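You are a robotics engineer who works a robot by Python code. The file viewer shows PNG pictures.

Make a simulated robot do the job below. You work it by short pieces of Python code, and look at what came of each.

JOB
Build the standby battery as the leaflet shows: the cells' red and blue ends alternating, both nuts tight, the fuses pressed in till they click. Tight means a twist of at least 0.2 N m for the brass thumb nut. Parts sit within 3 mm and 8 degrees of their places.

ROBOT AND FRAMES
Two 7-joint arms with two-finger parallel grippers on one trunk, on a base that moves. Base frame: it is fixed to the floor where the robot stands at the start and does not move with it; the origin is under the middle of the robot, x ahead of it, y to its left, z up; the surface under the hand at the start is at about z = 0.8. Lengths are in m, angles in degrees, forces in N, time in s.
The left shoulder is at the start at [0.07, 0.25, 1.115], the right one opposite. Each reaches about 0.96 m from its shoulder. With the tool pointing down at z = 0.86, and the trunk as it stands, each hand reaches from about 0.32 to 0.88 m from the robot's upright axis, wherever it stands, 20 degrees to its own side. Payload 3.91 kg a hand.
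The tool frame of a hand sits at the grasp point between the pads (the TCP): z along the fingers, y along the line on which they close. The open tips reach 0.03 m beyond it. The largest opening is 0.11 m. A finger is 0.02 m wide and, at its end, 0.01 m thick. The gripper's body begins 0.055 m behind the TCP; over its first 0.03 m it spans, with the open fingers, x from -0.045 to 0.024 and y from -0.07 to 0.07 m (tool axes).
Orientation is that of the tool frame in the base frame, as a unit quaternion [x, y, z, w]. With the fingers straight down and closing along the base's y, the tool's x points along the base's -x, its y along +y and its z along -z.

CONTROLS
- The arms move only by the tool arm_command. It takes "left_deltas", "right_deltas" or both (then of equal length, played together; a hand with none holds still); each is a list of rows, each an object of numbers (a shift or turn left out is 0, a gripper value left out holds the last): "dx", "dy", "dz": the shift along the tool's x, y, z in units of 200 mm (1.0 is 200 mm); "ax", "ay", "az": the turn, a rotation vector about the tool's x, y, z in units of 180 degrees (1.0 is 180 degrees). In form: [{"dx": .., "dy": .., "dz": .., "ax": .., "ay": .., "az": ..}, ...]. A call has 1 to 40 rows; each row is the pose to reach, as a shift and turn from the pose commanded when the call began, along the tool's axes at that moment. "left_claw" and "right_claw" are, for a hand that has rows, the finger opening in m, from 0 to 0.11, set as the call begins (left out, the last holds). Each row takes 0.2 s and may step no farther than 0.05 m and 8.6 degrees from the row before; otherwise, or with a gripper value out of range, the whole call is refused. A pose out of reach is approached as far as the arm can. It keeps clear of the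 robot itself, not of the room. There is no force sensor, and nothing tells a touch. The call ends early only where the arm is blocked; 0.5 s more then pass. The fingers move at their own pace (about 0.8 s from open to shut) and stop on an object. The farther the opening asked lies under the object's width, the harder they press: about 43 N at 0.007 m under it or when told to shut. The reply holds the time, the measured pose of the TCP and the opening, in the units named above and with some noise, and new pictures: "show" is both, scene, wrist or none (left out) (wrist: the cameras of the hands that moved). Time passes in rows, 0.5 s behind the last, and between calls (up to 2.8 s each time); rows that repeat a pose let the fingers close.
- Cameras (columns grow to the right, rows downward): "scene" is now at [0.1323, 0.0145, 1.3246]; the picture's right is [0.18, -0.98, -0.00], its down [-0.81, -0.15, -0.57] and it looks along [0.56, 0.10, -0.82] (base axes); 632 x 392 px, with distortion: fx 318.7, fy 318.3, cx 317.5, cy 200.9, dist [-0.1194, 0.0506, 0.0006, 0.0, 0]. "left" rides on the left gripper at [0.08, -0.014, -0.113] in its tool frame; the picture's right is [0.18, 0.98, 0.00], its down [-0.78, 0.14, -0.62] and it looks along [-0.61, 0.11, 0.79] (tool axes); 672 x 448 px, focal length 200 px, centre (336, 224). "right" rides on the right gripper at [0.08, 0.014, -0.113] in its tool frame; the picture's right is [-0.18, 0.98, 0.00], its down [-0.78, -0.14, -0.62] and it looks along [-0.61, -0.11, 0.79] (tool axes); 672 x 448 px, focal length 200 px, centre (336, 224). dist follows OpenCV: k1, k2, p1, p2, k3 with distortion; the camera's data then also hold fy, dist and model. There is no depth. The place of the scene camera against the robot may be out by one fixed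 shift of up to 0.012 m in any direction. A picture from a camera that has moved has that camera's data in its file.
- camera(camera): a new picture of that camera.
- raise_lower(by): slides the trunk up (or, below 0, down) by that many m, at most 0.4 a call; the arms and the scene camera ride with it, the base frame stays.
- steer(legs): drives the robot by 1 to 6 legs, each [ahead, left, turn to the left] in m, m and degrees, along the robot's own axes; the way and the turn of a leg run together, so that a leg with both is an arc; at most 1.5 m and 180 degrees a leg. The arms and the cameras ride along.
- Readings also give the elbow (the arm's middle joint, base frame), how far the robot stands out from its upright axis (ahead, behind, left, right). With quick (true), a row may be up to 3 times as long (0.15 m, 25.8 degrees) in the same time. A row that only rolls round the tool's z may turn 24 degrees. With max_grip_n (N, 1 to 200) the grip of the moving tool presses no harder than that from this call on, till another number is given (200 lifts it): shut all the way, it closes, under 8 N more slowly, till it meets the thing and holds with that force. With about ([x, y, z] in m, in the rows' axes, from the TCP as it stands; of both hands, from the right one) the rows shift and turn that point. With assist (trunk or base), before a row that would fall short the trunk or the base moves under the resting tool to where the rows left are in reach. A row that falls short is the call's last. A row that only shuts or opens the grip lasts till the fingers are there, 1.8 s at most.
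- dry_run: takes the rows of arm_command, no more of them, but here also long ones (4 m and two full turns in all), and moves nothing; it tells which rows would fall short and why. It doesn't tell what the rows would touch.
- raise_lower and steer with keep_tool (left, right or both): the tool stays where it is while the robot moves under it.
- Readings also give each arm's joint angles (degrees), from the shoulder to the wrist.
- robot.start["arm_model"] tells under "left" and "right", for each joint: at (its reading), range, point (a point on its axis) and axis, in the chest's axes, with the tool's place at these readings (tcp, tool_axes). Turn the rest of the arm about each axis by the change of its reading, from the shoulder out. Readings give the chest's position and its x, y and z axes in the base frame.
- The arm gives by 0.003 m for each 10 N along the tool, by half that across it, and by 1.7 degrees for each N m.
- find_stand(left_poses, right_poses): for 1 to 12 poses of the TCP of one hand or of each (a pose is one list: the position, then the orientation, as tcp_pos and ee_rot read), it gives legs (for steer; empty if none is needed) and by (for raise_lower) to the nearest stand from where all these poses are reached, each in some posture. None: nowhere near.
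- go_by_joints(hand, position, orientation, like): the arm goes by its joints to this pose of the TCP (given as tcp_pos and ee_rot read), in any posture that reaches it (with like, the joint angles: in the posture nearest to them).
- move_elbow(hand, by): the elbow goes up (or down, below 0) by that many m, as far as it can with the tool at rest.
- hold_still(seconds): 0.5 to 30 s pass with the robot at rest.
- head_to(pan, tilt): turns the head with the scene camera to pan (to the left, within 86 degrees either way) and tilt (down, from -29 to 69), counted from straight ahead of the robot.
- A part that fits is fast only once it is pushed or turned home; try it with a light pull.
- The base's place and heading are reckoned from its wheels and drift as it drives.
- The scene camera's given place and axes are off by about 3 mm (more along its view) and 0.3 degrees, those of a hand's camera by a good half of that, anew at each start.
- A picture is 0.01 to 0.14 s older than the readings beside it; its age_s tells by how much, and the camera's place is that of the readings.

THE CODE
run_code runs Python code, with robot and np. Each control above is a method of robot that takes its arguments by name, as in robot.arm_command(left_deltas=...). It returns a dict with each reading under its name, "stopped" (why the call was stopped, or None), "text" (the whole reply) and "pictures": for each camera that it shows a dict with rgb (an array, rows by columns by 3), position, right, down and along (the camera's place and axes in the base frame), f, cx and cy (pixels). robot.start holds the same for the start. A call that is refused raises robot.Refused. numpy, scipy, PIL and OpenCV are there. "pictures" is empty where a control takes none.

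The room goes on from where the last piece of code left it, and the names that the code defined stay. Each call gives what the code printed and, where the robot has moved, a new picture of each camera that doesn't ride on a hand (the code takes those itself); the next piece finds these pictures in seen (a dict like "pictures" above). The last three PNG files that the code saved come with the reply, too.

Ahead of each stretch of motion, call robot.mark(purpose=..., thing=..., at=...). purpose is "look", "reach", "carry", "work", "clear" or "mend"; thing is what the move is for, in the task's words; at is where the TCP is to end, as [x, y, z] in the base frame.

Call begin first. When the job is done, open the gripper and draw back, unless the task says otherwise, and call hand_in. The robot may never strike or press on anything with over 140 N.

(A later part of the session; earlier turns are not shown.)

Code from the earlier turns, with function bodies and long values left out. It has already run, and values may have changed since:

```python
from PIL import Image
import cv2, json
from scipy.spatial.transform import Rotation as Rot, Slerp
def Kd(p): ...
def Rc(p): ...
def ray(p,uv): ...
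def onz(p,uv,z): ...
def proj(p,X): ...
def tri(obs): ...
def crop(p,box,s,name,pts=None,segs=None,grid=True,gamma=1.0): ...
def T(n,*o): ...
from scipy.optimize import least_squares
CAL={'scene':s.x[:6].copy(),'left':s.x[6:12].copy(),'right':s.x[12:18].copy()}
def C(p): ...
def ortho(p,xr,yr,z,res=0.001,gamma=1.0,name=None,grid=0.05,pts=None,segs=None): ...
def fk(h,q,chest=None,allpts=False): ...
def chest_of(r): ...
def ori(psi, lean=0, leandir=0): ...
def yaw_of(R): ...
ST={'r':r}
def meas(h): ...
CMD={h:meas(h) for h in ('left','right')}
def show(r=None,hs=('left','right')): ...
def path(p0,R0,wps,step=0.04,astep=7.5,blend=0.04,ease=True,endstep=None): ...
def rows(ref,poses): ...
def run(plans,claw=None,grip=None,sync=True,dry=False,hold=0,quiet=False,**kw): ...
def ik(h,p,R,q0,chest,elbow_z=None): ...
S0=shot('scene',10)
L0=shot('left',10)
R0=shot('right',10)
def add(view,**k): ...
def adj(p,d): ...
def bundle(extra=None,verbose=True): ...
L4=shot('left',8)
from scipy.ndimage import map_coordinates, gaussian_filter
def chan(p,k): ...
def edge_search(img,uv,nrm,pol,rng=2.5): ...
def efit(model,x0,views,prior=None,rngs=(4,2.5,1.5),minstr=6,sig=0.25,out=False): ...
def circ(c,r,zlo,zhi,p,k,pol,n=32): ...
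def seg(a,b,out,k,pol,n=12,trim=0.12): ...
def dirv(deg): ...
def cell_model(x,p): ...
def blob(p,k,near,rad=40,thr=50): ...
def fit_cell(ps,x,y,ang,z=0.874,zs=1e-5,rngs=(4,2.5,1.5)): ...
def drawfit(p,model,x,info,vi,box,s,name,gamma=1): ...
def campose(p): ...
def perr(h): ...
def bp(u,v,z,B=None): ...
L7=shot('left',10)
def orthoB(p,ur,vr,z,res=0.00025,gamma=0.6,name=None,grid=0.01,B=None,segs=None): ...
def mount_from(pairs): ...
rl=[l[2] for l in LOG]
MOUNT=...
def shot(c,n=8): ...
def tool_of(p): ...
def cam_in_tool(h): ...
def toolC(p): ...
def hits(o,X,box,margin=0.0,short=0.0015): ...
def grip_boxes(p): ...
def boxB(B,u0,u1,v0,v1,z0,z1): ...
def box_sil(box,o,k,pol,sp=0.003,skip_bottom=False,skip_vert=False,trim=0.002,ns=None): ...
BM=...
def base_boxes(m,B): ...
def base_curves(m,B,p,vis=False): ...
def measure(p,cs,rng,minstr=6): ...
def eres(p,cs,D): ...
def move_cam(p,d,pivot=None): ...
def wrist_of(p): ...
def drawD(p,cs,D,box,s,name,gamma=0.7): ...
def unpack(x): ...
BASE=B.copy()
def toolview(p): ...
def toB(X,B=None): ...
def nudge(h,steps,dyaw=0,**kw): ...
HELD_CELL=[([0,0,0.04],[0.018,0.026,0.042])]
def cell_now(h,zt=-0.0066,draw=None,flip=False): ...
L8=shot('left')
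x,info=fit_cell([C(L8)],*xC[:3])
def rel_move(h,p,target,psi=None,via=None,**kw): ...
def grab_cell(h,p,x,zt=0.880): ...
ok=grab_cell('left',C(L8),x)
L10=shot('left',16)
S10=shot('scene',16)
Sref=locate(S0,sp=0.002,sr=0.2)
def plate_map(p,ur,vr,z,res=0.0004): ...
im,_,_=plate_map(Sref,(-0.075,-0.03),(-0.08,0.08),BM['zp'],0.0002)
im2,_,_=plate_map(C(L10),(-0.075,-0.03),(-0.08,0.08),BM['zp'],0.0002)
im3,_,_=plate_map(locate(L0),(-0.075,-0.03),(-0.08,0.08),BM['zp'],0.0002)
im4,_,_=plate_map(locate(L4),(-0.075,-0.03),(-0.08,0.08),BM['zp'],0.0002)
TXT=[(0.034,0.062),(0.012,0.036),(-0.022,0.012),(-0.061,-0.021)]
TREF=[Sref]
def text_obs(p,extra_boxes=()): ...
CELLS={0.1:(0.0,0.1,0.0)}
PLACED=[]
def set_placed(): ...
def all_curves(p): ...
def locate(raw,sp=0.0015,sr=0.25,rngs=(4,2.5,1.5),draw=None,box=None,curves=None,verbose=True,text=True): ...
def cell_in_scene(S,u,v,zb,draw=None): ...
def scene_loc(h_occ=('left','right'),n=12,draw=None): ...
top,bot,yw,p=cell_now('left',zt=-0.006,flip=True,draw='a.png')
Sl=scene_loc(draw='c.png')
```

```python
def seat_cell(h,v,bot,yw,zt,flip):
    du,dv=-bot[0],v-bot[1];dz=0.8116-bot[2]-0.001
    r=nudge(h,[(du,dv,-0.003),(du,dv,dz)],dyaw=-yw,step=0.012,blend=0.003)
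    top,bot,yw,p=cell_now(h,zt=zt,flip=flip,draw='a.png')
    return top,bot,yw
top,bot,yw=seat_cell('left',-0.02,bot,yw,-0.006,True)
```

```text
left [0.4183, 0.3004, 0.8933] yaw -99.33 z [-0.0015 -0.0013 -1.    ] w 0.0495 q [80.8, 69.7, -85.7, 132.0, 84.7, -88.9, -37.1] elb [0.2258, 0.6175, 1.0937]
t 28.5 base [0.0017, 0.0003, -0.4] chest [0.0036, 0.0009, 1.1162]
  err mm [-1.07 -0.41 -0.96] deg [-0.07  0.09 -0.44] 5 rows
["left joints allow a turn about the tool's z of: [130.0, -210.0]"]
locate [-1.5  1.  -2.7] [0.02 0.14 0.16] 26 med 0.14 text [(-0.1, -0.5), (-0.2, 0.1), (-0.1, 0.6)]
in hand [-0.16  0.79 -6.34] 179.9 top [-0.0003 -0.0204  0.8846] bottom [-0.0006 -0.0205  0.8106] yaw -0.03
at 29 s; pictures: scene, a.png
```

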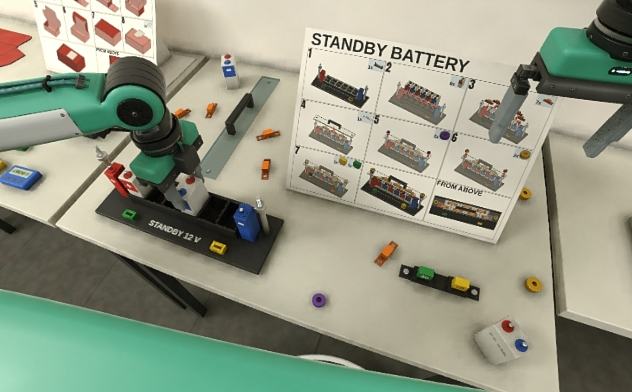

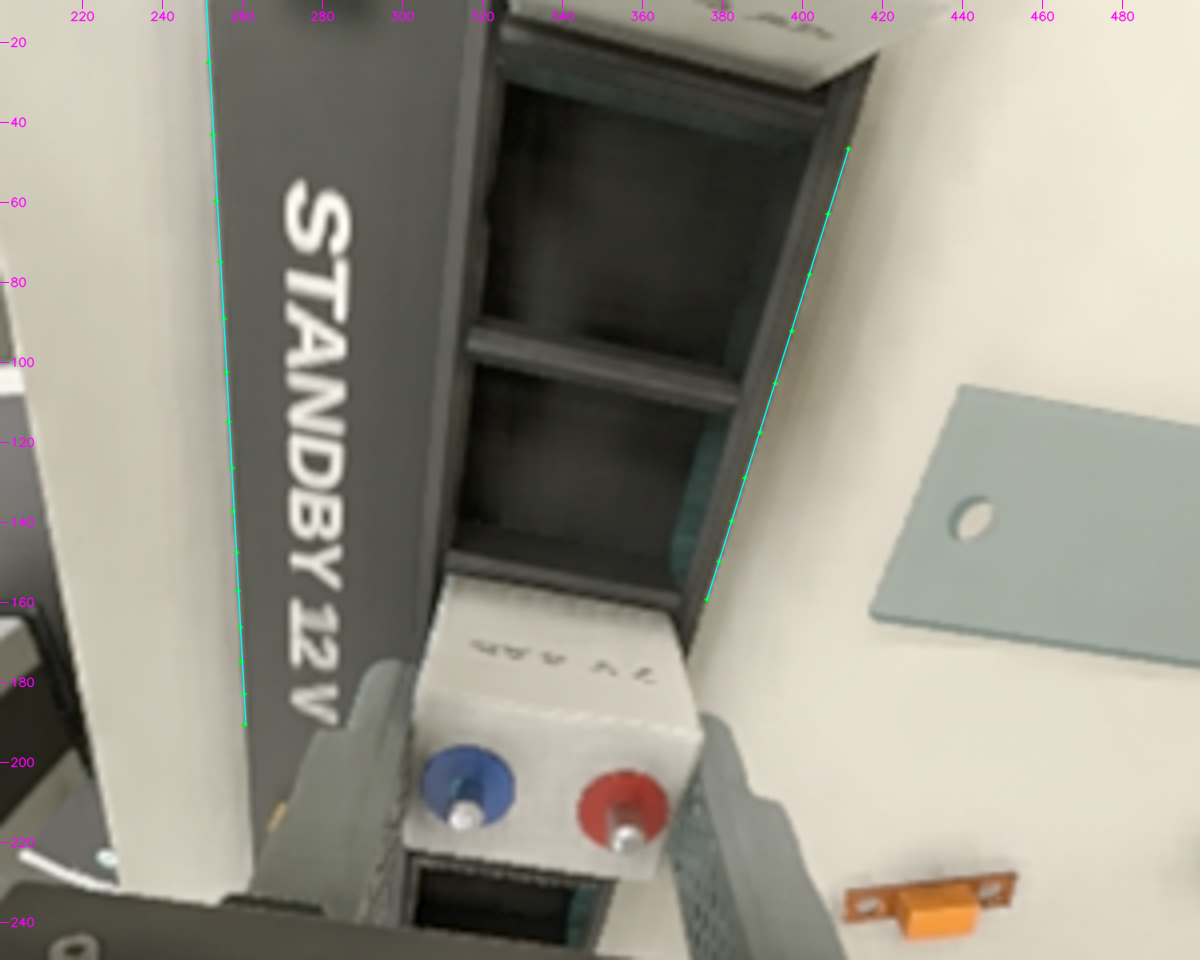

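```python
CELLS[-0.02]=(0,-0.02,0);set_placed()
robot.mark(purpose='clear',thing='second cell',at=list(bp(0,-0.02,1.1)))
r=run({'left':[]},claw={'left':0.08},sync=False,quiet=True)
def body(fn,**k):
    r=getattr(robot,fn)(**k);ST['r']=r
    for h in CMD: CMD[h]=meas(h)
    show(r);return r
r=body('raise_lower',by=0.21)
xD,_=fit_cell([C(S0)],0.2638,-0.241,-146)
psD=xD[2]+90
planL=[((0.72,0.33,1.11),ori(-25))]
planR=[((0.40,-0.225,1.06),ori(psD*0.6)),((xD[0]+0.01,xD[1],0.955),ori(psD)),((xD[0],xD[1],0.925),None)]
ps_=run({'left':planL,'right':planR},dry=True)
ch=chest_of(r);q=np.array(r['right_joint angles'])
for p_,R_ in ps_['right']:
    q,e,el=ik('right',p_,R_,q,ch);print(p_,np.round(q),round(e,1),el)
```

```text
["left joints allow a turn about the tool's z of: [130.0, -210.0]"]
left [0.4203, 0.3003, 1.1023] yaw -98.92 z [ 0.0043  0.0011 -1.    ] w 0.0798 q [81.7, 70.0, -86.1, 132.4, 84.8, -88.8, -36.4] elb [0.2242, 0.6173, 1.3]
right [0.4541, -0.2116, 1.2903] yaw -0.11 z [-0.002  0.    -1.   ] w 0.1099 q [87.2, 47.1, -59.2, 121.2, -76.0, 115.4, -103.2] elb [0.354, -0.5327, 1.3192]
t 32.3 base [0.0017, 0.0003, -0.4] chest [0.006, 0.0008, 1.3227]
cell [   0.2655   -0.2403 -146.1211    0.874     0.0084] 60 0.08
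13 rows: right hand would fall short: row 11 (row 11: joint 4 at its end (1 is at the shoulder); short by 0.013 m and 2.0 degrees; another posture of the arm reaches the last pose; with assist the robot looks for a place from which the rows are in reach)
[ 0.4495 -0.2127  1.2707] [  85.   48.  -60.  123.  -78.  113. -101.] 0.0 [ 0.3508 -0.5363  1.3097]
[ 0.4411 -0.2148  1.2351] [ 82.  50. -62. 126. -81. 110. -96.] 0.0 [ 0.3394 -0.5458  1.2934]
[ 0.4328 -0.2169  1.1995] [ 78.  52. -64. 129. -85. 107. -91.] 0.0 [ 0.3276 -0.5541  1.2776]
[ 0.4244 -0.219   1.1639] [ 74.  54. -66. 131. -90. 104. -86.] 0.0 [ 0.3157 -0.5611  1.2623]
[ 0.416  -0.221   1.1283] [ 70.  55. -68. 133. -95. 101. -81.] 0.0 [ 0.3038 -0.5669  1.2473]
[ 0.4075 -0.2231  1.0927] [  66.   56.  -71.  134. -100.   98.  -76.] 0.0 [ 0.2919 -0.5716  1.2327]
[ 0.3923 -0.2257  1.0596] [  62.   57.  -73.  135. -105.   95.  -71.] 0.0 [ 0.2779 -0.5768  1.2196]
[ 0.3678 -0.229   1.0328] [  58.   59.  -75.  138. -110.   93.  -64.] 0.0 [ 0.2612 -0.5836  1.2097]
[ 0.3399 -0.2324  1.0093] [  54.   61.  -77.  141. -116.   91.  -58.] 0.0 [ 0.2435 -0.5901  1.2013]
[ 0.312  -0.2358  0.9858] [  49.   63.  -79.  143. -122.   89.  -51.] 0.0 [ 0.2255 -0.5957  1.1932]
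[ 0.2842 -0.2392  0.9621] [  48.   64.  -86.  144. -128.   85.  -44.] 4.0 [ 0.2162 -0.5998  1.1936]
[ 0.2695 -0.2403  0.9372] [  44.   64.  -89.  144. -134.   83.  -42.] 0.0 [ 0.2055 -0.6007  1.1847]
[ 0.2655 -0.2403  0.925 ] [  43.   64.  -90.  143. -137.   82.  -42.] 0.0 [ 0.2031 -0.5997  1.18  ]
at 32 s; pictures: scene
```

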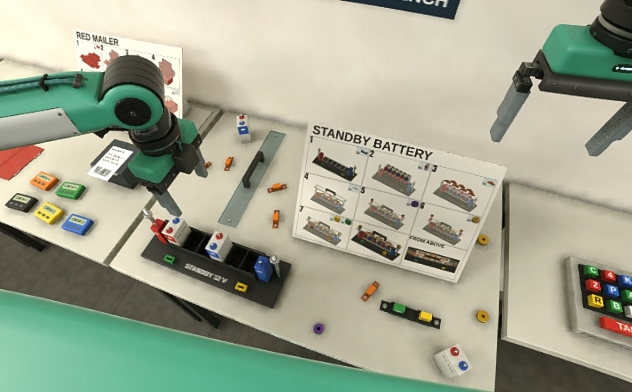

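```python
robot.mark(purpose='reach',thing='third cell',at=[xD[0],xD[1],0.88])
r=body('raise_lower',by=0.055)
planL=[((0.71,0.33,1.12),ori(-25))]
planR=[((0.39,-0.225,1.02),ori(psD*0.7)),((xD[0]+0.02,xD[1],0.95),ori(psD)),((xD[0],xD[1],0.925),None)]
ps_=run({'left':planL,'right':planR},dry=True)
txt=robot.dry_run(right_deltas=rows(meas('right'),ps_['right']))['text']
if txt.startswith('every'):
    r=run({'left':planL,'right':planR},claw={'right':0.08})
    L11=shot('left');R1=shot('right');S11=shot('scene')
    crop(L11,(0,0,672,448),2,'a.png');crop(R1,(0,0,672,448),2,'b.png')
    ortho(C(L11),(0.45,1.0),(-0.5,0.6),0.8,res=0.0008,name='c.png',grid=0.05)
```

```text
left [0.4207, 0.2997, 1.1567] yaw -98.92 z [ 0.0043  0.0011 -1.    ] w 0.0798 q [82.1, 69.8, -86.9, 132.3, 84.6, -88.5, -36.4] elb [0.227, 0.6189, 1.3578]
right [0.4546, -0.2116, 1.3466] yaw -0.11 z [-0.002  0.    -1.   ] w 0.1099 q [87.2, 47.2, -59.6, 121.3, -76.1, 115.0, -103.3] elb [0.3513, -0.5343, 1.3769]
t 33.5 base [0.0017, 0.0003, -0.4] chest [0.0051, -0.0005, 1.38]
14 rows: every row is in reach
left [0.7096, 0.3283, 1.1211] yaw -25.41 z [-0.0033 -0.0054 -1.    ] w 0.0798 q [80.2, 41.9, -83.9, 73.0, 83.4, -87.2, 5.5] elb [0.3775, 0.5026, 1.3333]
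right [0.264, -0.242, 0.9245] yaw -56.31 z [-0.0035  0.0019 -1.    ] w 0.0799 q [42.2, 61.2, -97.6, 135.6, -143.1, 75.2, -40.4] elb [0.2081, -0.593, 1.226]
t 37.3 base [0.0017, 0.0003, -0.4] chest [0.0051, -0.0001, 1.3836]
  err mm [-0.4 -1.7  1.1] deg [-0.31  0.19 -0.41] 14 rows
  err mm [-1.49 -1.71 -0.5 ] deg [ 0.11  0.2  -0.19] 14 rows
["left joints allow a turn about the tool's z of: [170.0, -160.0]", "right joints allow a turn about the tool's z of: [260.0, -160.0]"]
at 37 s; pictures: scene, a.png, b.png, c.png
```

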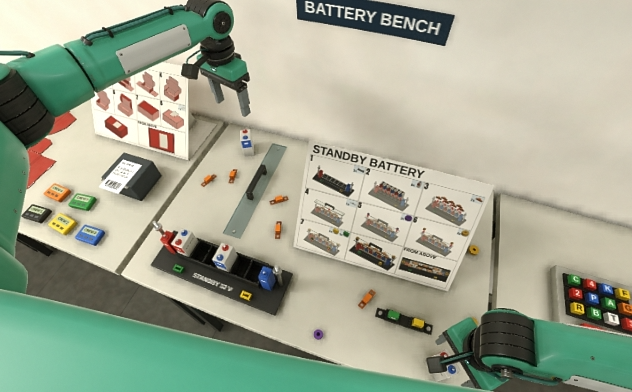

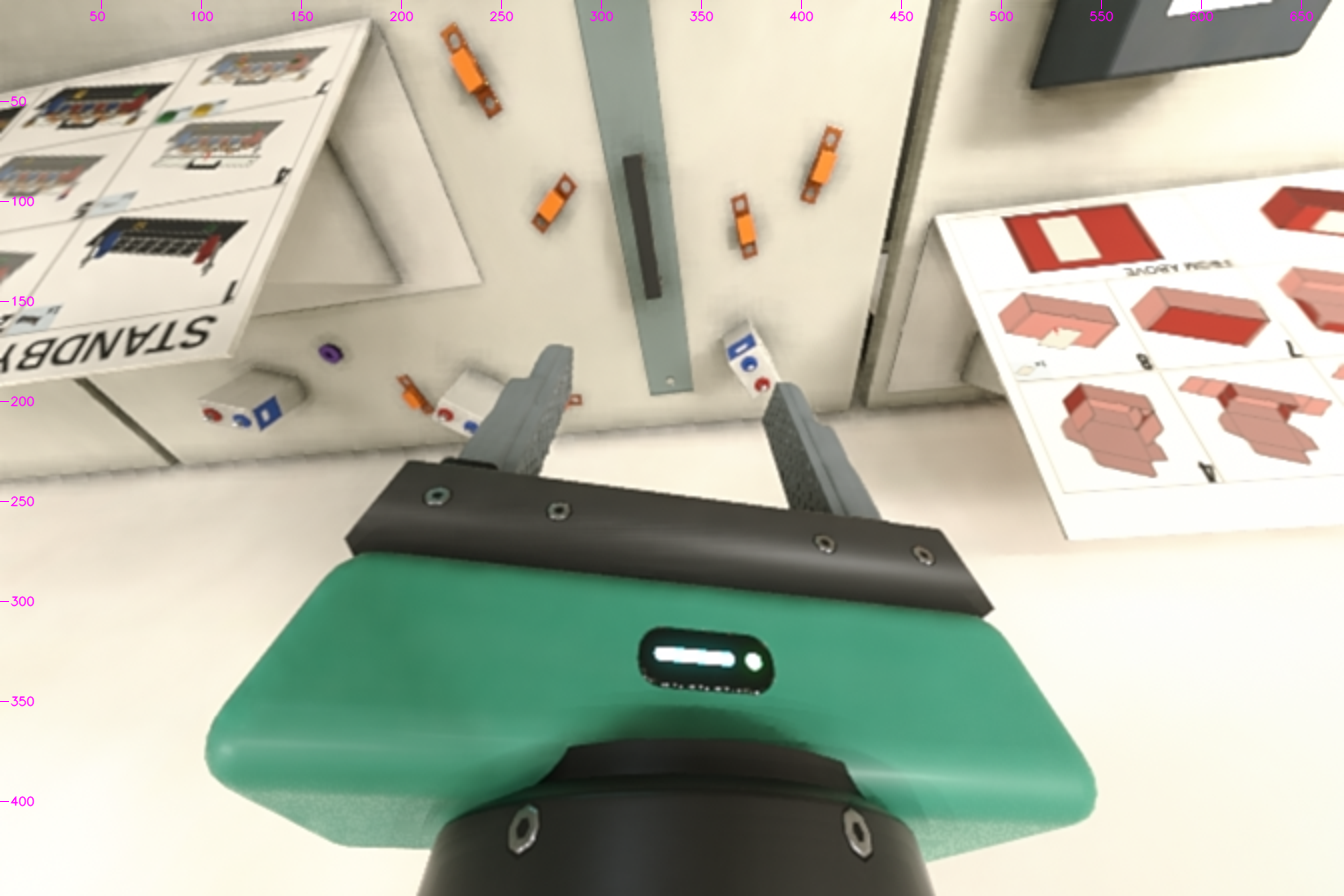

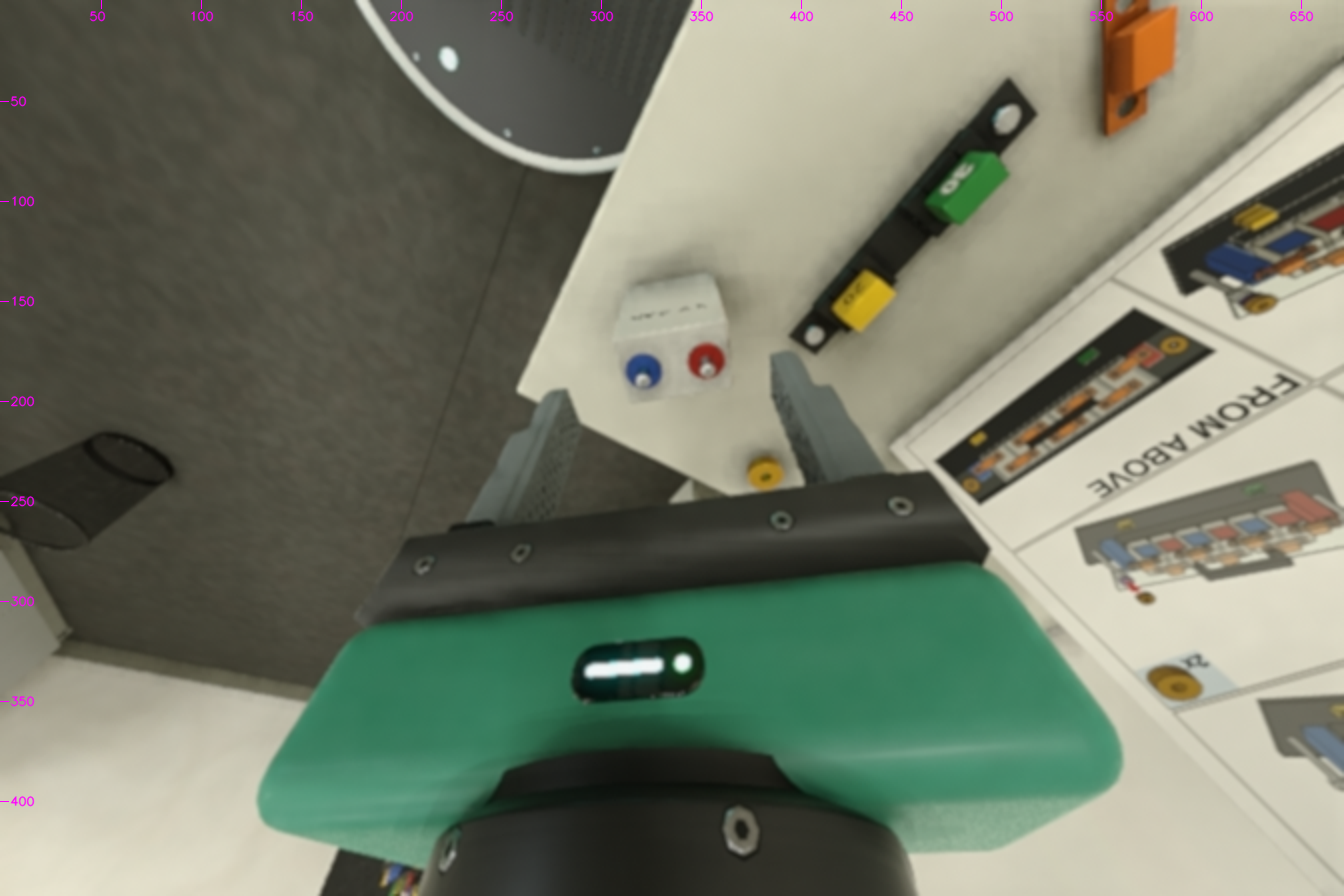

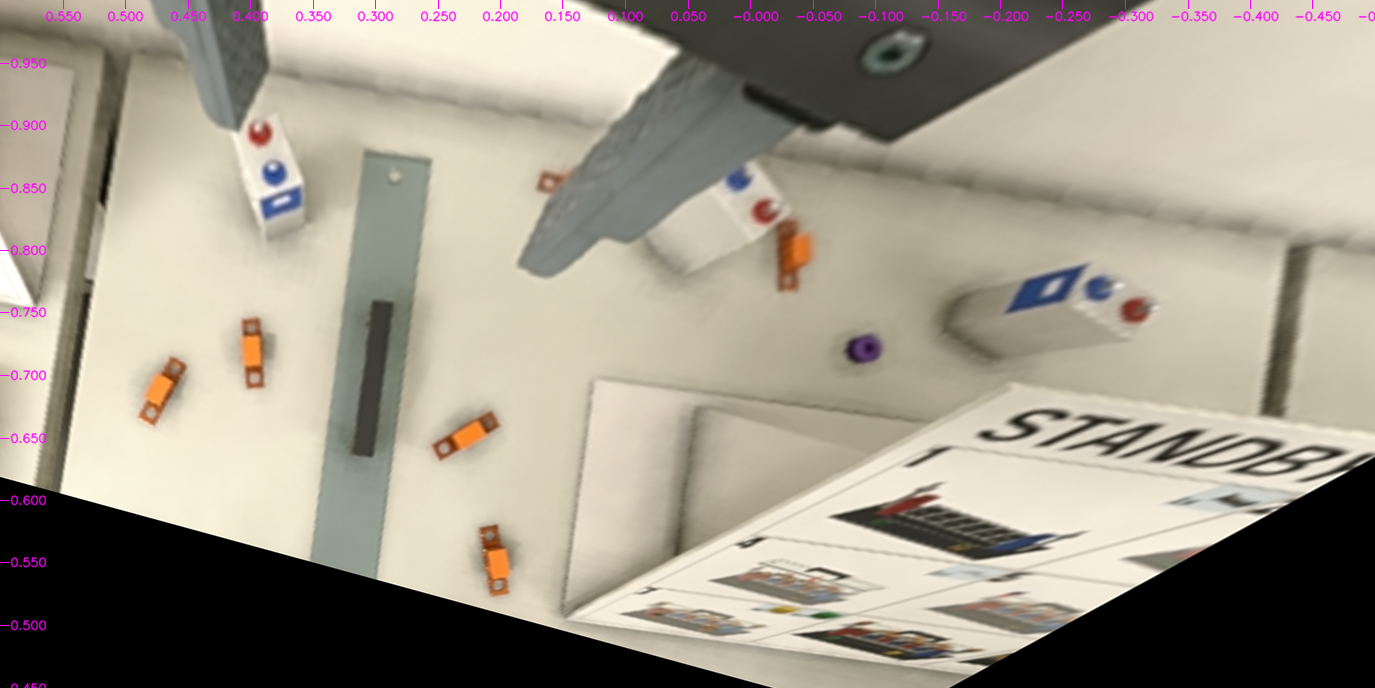

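```python
MOUNT['right']=mount_from([(R0,rl[0],'right'),(R1,ST['r'],'right')])
print(CAL['right'],cam_in_tool('right')[0],cam_in_tool('left')[0])
MOUNT['right']=(np.array([0.0800,0.0143,-0.1128]),MOUNT['right'][1])
x,info=fit_cell([C(R1)],0.2645,-0.2405,-146)
fit_cell([C(R1)],0.2645,-0.2405,-146,zs=.01)
ok=grab_cell('right',C(R1),x)
R2=shot('right');xx,info=fit_cell([toolview(R2)],0,0,180,z=-0.006,zs=.01)
drawfit(toolview(R2),cell_model,xx,info,0,(250,130,430,260),6,'a.png')
crop(L11,(80,150,310,240),6,'b.png')
```

```text
[[  79.1      14.0748 -112.6284]
 [  80.4737   14.71   -114.345 ]] [0.19, 0.19]
[-0.     -0.0006 -0.0007  0.0015  0.0021  0.0011] [ 0.0807  0.0145 -0.1137] [ 0.0795 -0.0149 -0.1129]
cell [   0.2654   -0.2405 -146.5315    0.874     0.008 ] 62 0.2
cell [   0.2648   -0.2392 -146.4701    0.8768    0.0079] 62 0.08
right [0.2658, -0.2408, 0.8789] yaw -56.10 z [-0.0045  0.0001 -1.    ] w 0.0799 q [40.4, 58.6, -99.8, 129.6, -146.0, 71.1, -40.3] elb [0.2141, -0.5854, 1.2038]
t 38.5 base [0.0017, 0.0003, -0.4] chest [0.0053, -0.0006, 1.3799]
  err mm [-0.75 -1.68  0.21] deg [0.01 0.26 0.3 ] 4 rows
["right joints allow a turn about the tool's z of: [260.0, -160.0]"]
["right joints allow a turn about the tool's z of: [260.0, -160.0]"]
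width 0.0498
cell [ -0.0006   0.0022 180.058   -0.0052   0.0079] 52 0.06
at 39 s; pictures: scene, a.png, b.png
```

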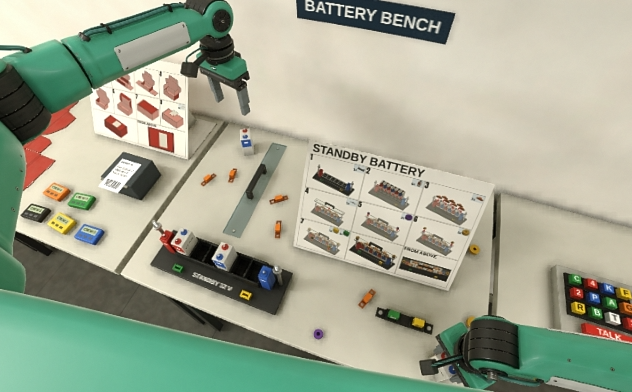

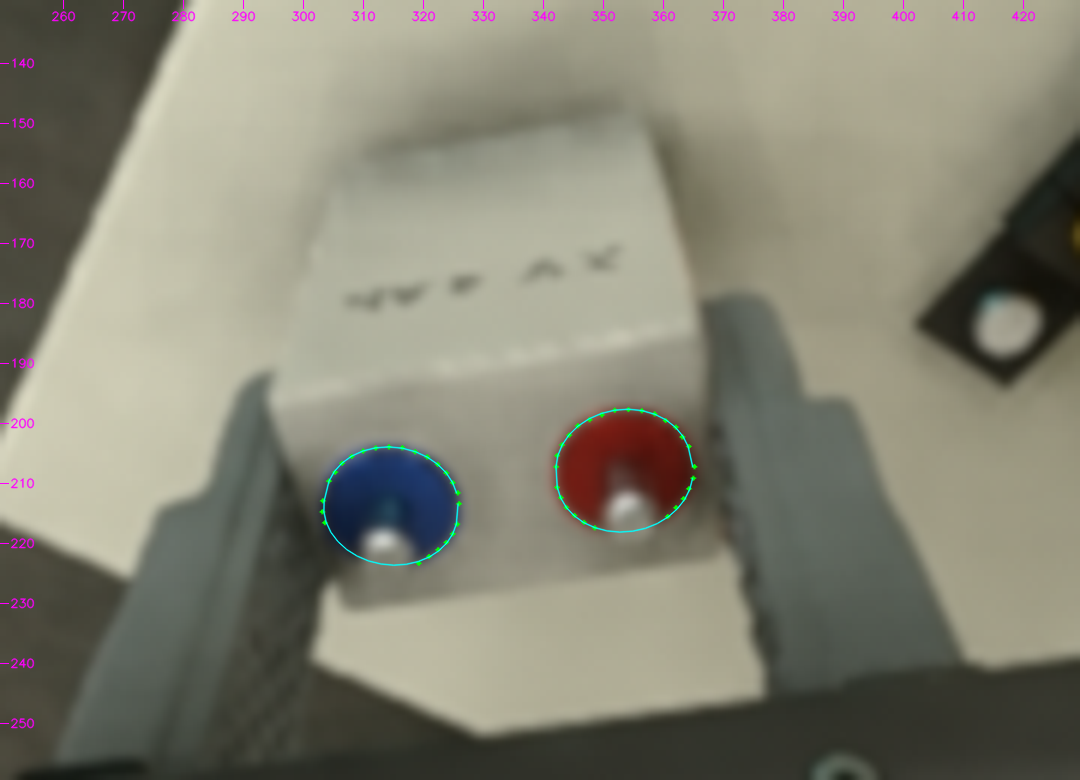

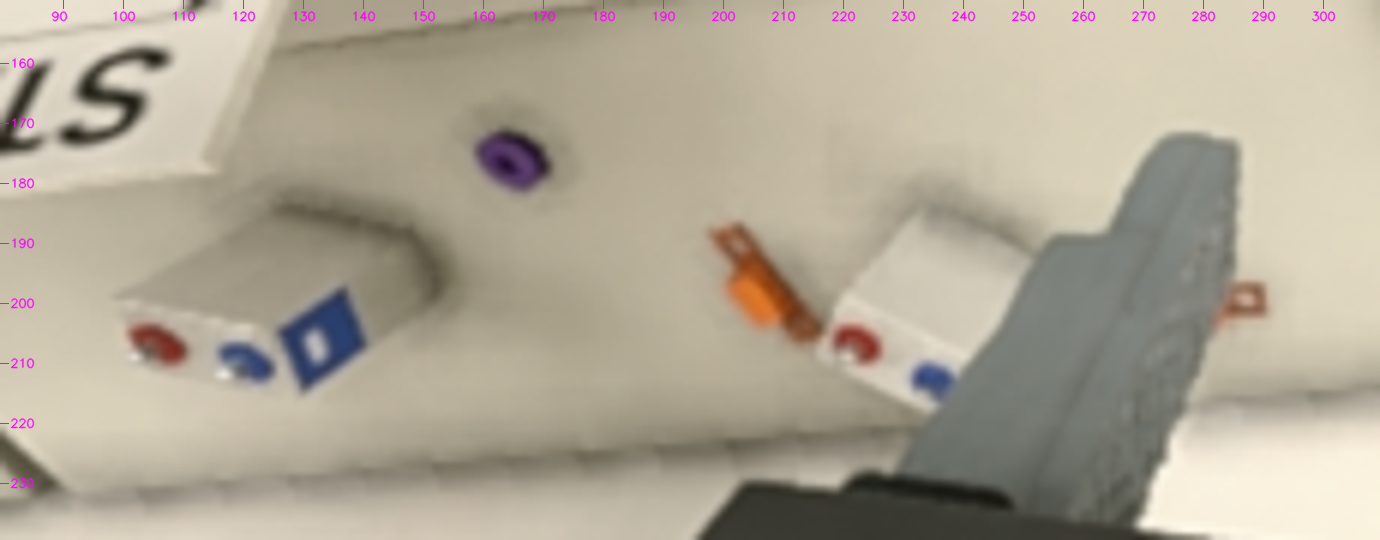

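```python
CAL['right'][:3]+=MOUNT['right'][1].inv().apply([0,0.0006,0])
def go(plans,**kw):
    """dry run first; move only if all rows are in reach"""
    k={a:b for a,b in kw.items() if a not in('claw','grip','quiet','hold')};sync=k.pop('sync',True)
    args={};ps={}
    for h,w in plans.items():
        kk=dict(k)
        if isinstance(w,dict): kk.update({a:b for a,b in w.items() if a!='wps'});w=w['wps']
        ref=meas(h) if (sync is True or (sync and h in sync)) else CMD[h];ps[h]=(ref,path(*ref,w,**kk) if w else [ref])
    n=max(len(v[1]) for v in ps.values())
    for h,(ref,pp) in ps.items(): args[h+'_deltas']=rows(ref,pp+[pp[-1]]*(n-len(pp)))
    txt=robot.dry_run(**args)['text']
    if not txt.startswith('every'): raise RuntimeError(txt)
    return run(plans,**kw)
robot.mark(purpose='carry',thing='third cell',at=list(bp(0,-0.1,0.892)))
p0=meas('right')[0]
r=go({'right':[((p0[0],p0[1],0.94),meas('right')[1]),((0.34,-0.12,1.01),None),(bp(0,-0.2,1.035),None),(bp(0,-0.1,1.035),ori(BASE[2]-90)),(bp(0,-0.1,0.932),None)]},blend=0.04)
top,bot,yw,p=cell_now('right',zt=-0.0052,flip=True,draw='a.png')
Sl=scene_loc(draw='c.png');print(cell_in_scene(Sl,bot[0],bot[1],bot[2],'b.png'))
```

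```text
right [0.4061, 0.2222, 0.9308] yaw -99.82 z [ 0.0043  0.001  -1.    ] w 0.0498 q [52.0, -11.8, -89.9, 76.5, -128.5, 88.8, 8.3] elb [0.3758, -0.1488, 1.1415]
t 43.9 base [0.0017, 0.0003, -0.4] chest [0.0057, 0.0043, 1.3813]
  err mm [ 1.44 -0.68 -1.2 ] deg [ 0.06 -0.25 -0.43] 18 rows
["right joints allow a turn about the tool's z of: [90.0, -190.0]"]
locate [-0.1  1.3 -2.7] [0.23 0.13 0.03] 57 med 0.29 text [(-0.0, -0.1), (-0.0, -0.0), (-0.0, 0.1)]
in hand [ 0.05  2.03 -5.33] 180.11 top [ 0.0005 -0.0975  0.9248] bottom [ 0.0004 -0.0973  0.8508] yaw -0.36
locate [-1.   0.7  0. ] [-0.03  0.01 -0.01] 138 med 0.19 text [(0.0, -0.0), (-0.4, -0.2), (-0.2, -0.2), (-0.1, -0.1)]
[ 0.0001 -0.0983]
at 44 s; pictures: scene, a.png, c.png, b.png
```

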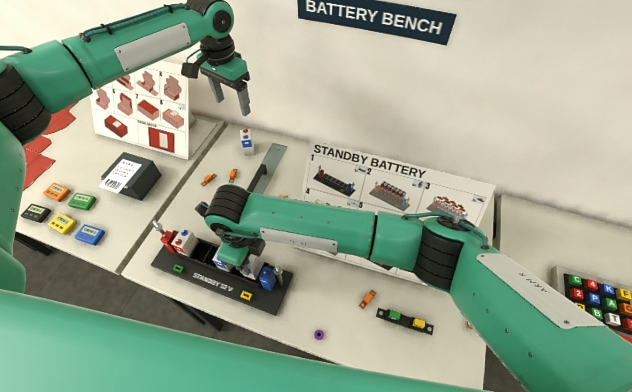

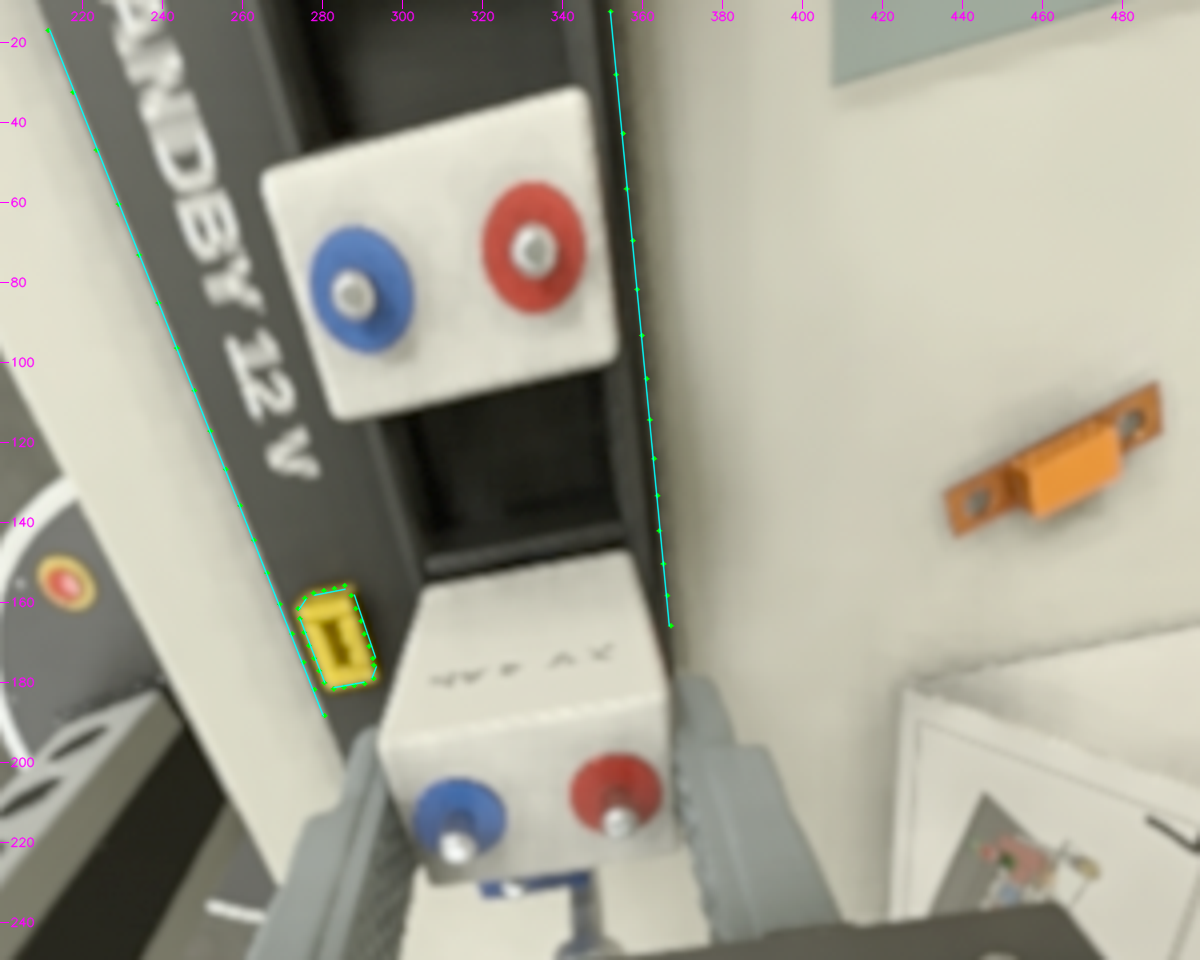

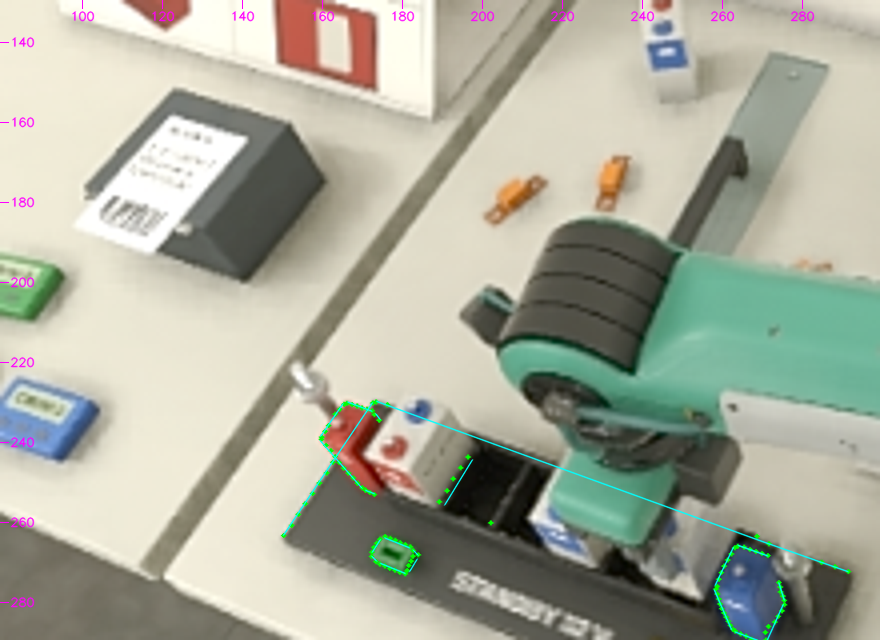

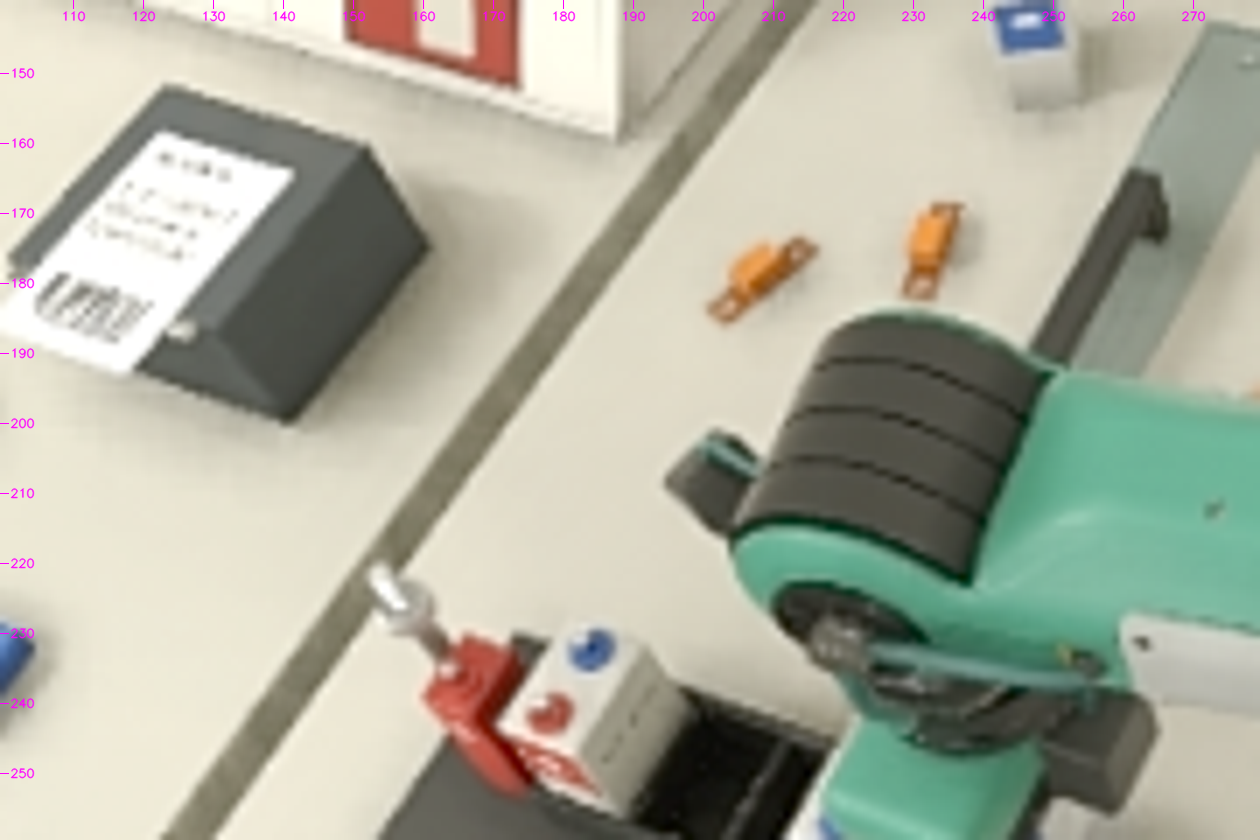

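```python
c4=bp(0,-0.02,0);x4,_=fit_cell([p],c4[0],c4[1],BASE[2]+180,z=0.8857,zs=0.01);print(toB([x4[0],x4[1],x4[3]]))
bot2=bot.copy();bot2[1]=-0.0976
top,bot,yw=seat_cell('right',-0.1,bot2,yw,-0.0052,True)
```

```text
cell [  0.4183   0.3013 170.8859   0.886    0.0081] 65 0.07
[ 0.0007 -0.0204  0.886 ]
right [0.4069, 0.2207, 0.8922] yaw -99.33 z [-0.0015 -0.0013 -1.    ] w 0.0498 q [49.8, -12.1, -92.1, 71.8, -129.5, 84.5, 5.9] elb [0.3659, -0.1474, 1.1307]
t 45.3 base [0.0017, 0.0003, -0.4] chest [0.006, 0.0036, 1.3819]
  err mm [3.06 0.11 0.42] deg [-0.07  0.09 -0.31] 5 rows
["right joints allow a turn about the tool's z of: [90.0, -180.0]"]
locate [-0.2  0.2 -1.6] [ 0.14  0.17 -0.05] 51 med 0.21 text []
in hand [ 0.05  2.07 -5.3 ] 180.07 top [ 0.0011 -0.1001  0.8857] bottom [ 0.0006 -0.1     0.8117] yaw 0.02
at 45 s; pictures: scene, a.png
```

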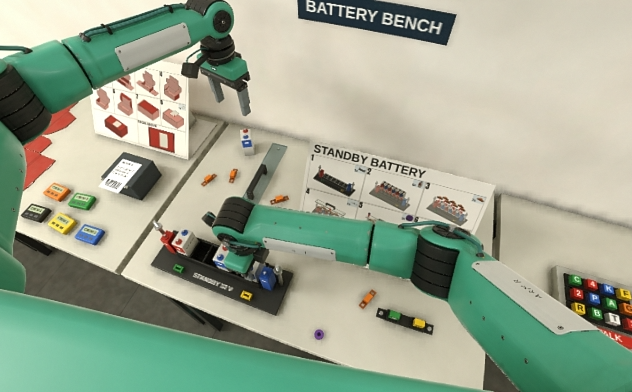

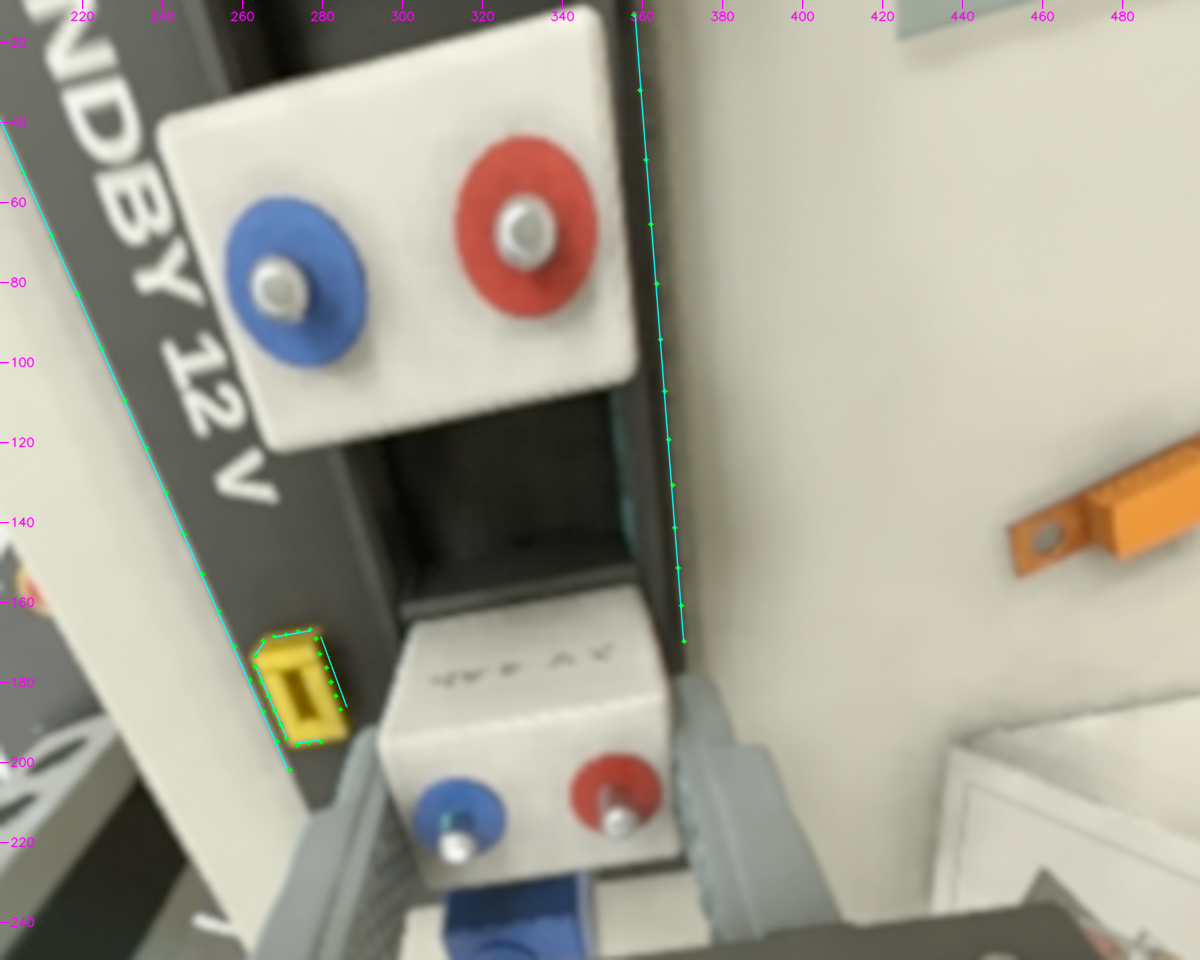

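```python
R3=shot('right');R3['held']=HELD_CELL
Lc=C(L11)
FAR={}
for n,(a,b) in dict(E=((222,206.7),(234.8,212.5)),F=((105.5,207),(120.5,209.8)),B=((381.5,192.3),(374.7,182))).items():
    A,Bq=onz(Lc,a,0.875),onz(Lc,b,0.875);d=Bq-A;FAR[n]=np.r_[(A+Bq)[:2]/2,np.degrees(np.arctan2(d[1],d[0]))];print(n,FAR[n],np.linalg.norm(d))
A,Bq=onz(Lc,(202,190),0.802),onz(Lc,(213.5,204),0.802);print('g',A,Bq,np.linalg.norm(A-Bq))
print('f',onz(C(L0),(260.5,226.8),0.802),onz(C(L0),(274.5,231.5),0.802),onz(Lc,(287.3,199.3),0.802))
print('spacer2',onz(Lc,(164,176.8),0.81))
U=dirv(-8.6);Vv=dirv(81.4)
for uv in [(90,231.5),(160,226),(220,221.5),(290,216),(430,204),(10,238.5)]:
    X=onz(Lc,uv,0.8);print('wall',X,X@U,X@Vv)
for uv in [(259,195),(345,0)]:
    X=onz(C(R1),uv,0.8);print('edge',X,X@U,X@Vv)
X,e=tri([(C(S0),(306,26)),(C(R0),(647,301)),(Lc,(116,178.5))]);print('leaflet top left',X,e,X@U,X@Vv)
X,e=tri([(C(S11),(494,184)),(C(S0),(560,84))]);print('leaflet top right?',X,e,X@U,X@Vv)
crop(R3,(0,100,300,448),3,'a.png');crop(L7,(0,100,300,448),3,'b.png');crop(L8,(150,100,450,260),4,'c.png',gamma=0.5)
```

```text
E [ 0.8063  0.0595 41.3858] 0.027511002339034262
F [ 0.7382 -0.1828 60.3039] 0.028819096059945756
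B [   0.8366    0.3817 -159.2228] 0.028272698062509323
g [ 0.774  -0.0288  0.802 ] [ 0.8163 -0.0269  0.802 ] 0.042396887041041824
f [0.8408 0.1225 0.802 ] [0.8516 0.1616 0.802 ] [0.8525 0.1625 0.802 ]
spacer2 [ 0.7194 -0.0839  0.81  ]
wall [ 0.8058 -0.4334  0.8   ] 0.8615242886420041 -0.3080548512243355
wall [ 0.8414 -0.2207  0.8   ] 0.864947039809428 -0.09238277522115095
wall [ 0.8712 -0.047   0.8   ] 0.8684590729511384 0.083809626484225
wall [0.9038 0.1474 0.8   ] 0.8715699524318274 0.28089813548620607
wall [0.9613 0.5098 0.8   ] 0.8742562815176086 0.6478153810432294
wall [ 0.7648 -0.6937  0.8   ] 0.8599209394787256 -0.571574348797794
edge [ 0.1908 -0.3332  0.8   ] 0.23851530302898602 -0.3008731188860117
edge [ 0.2218 -0.1228  0.8   ] 0.237641928747473 -0.0882061899986819
leaflet top left [0.6566 0.1299 1.0634] [array([-0.6, -0.4]), array([-1.8, -0.4]), array([-1. , -0.2])] 0.6297912593296258 0.22667252965377677
leaflet top right? [ 0.6431 -0.3087  1.0218] [array([-1.7, -1. ]), array([2.7, 1. ])] 0.6820536195952399 -0.20910931525213725
at 45 s; pictures: a.png, b.png, c.png
```

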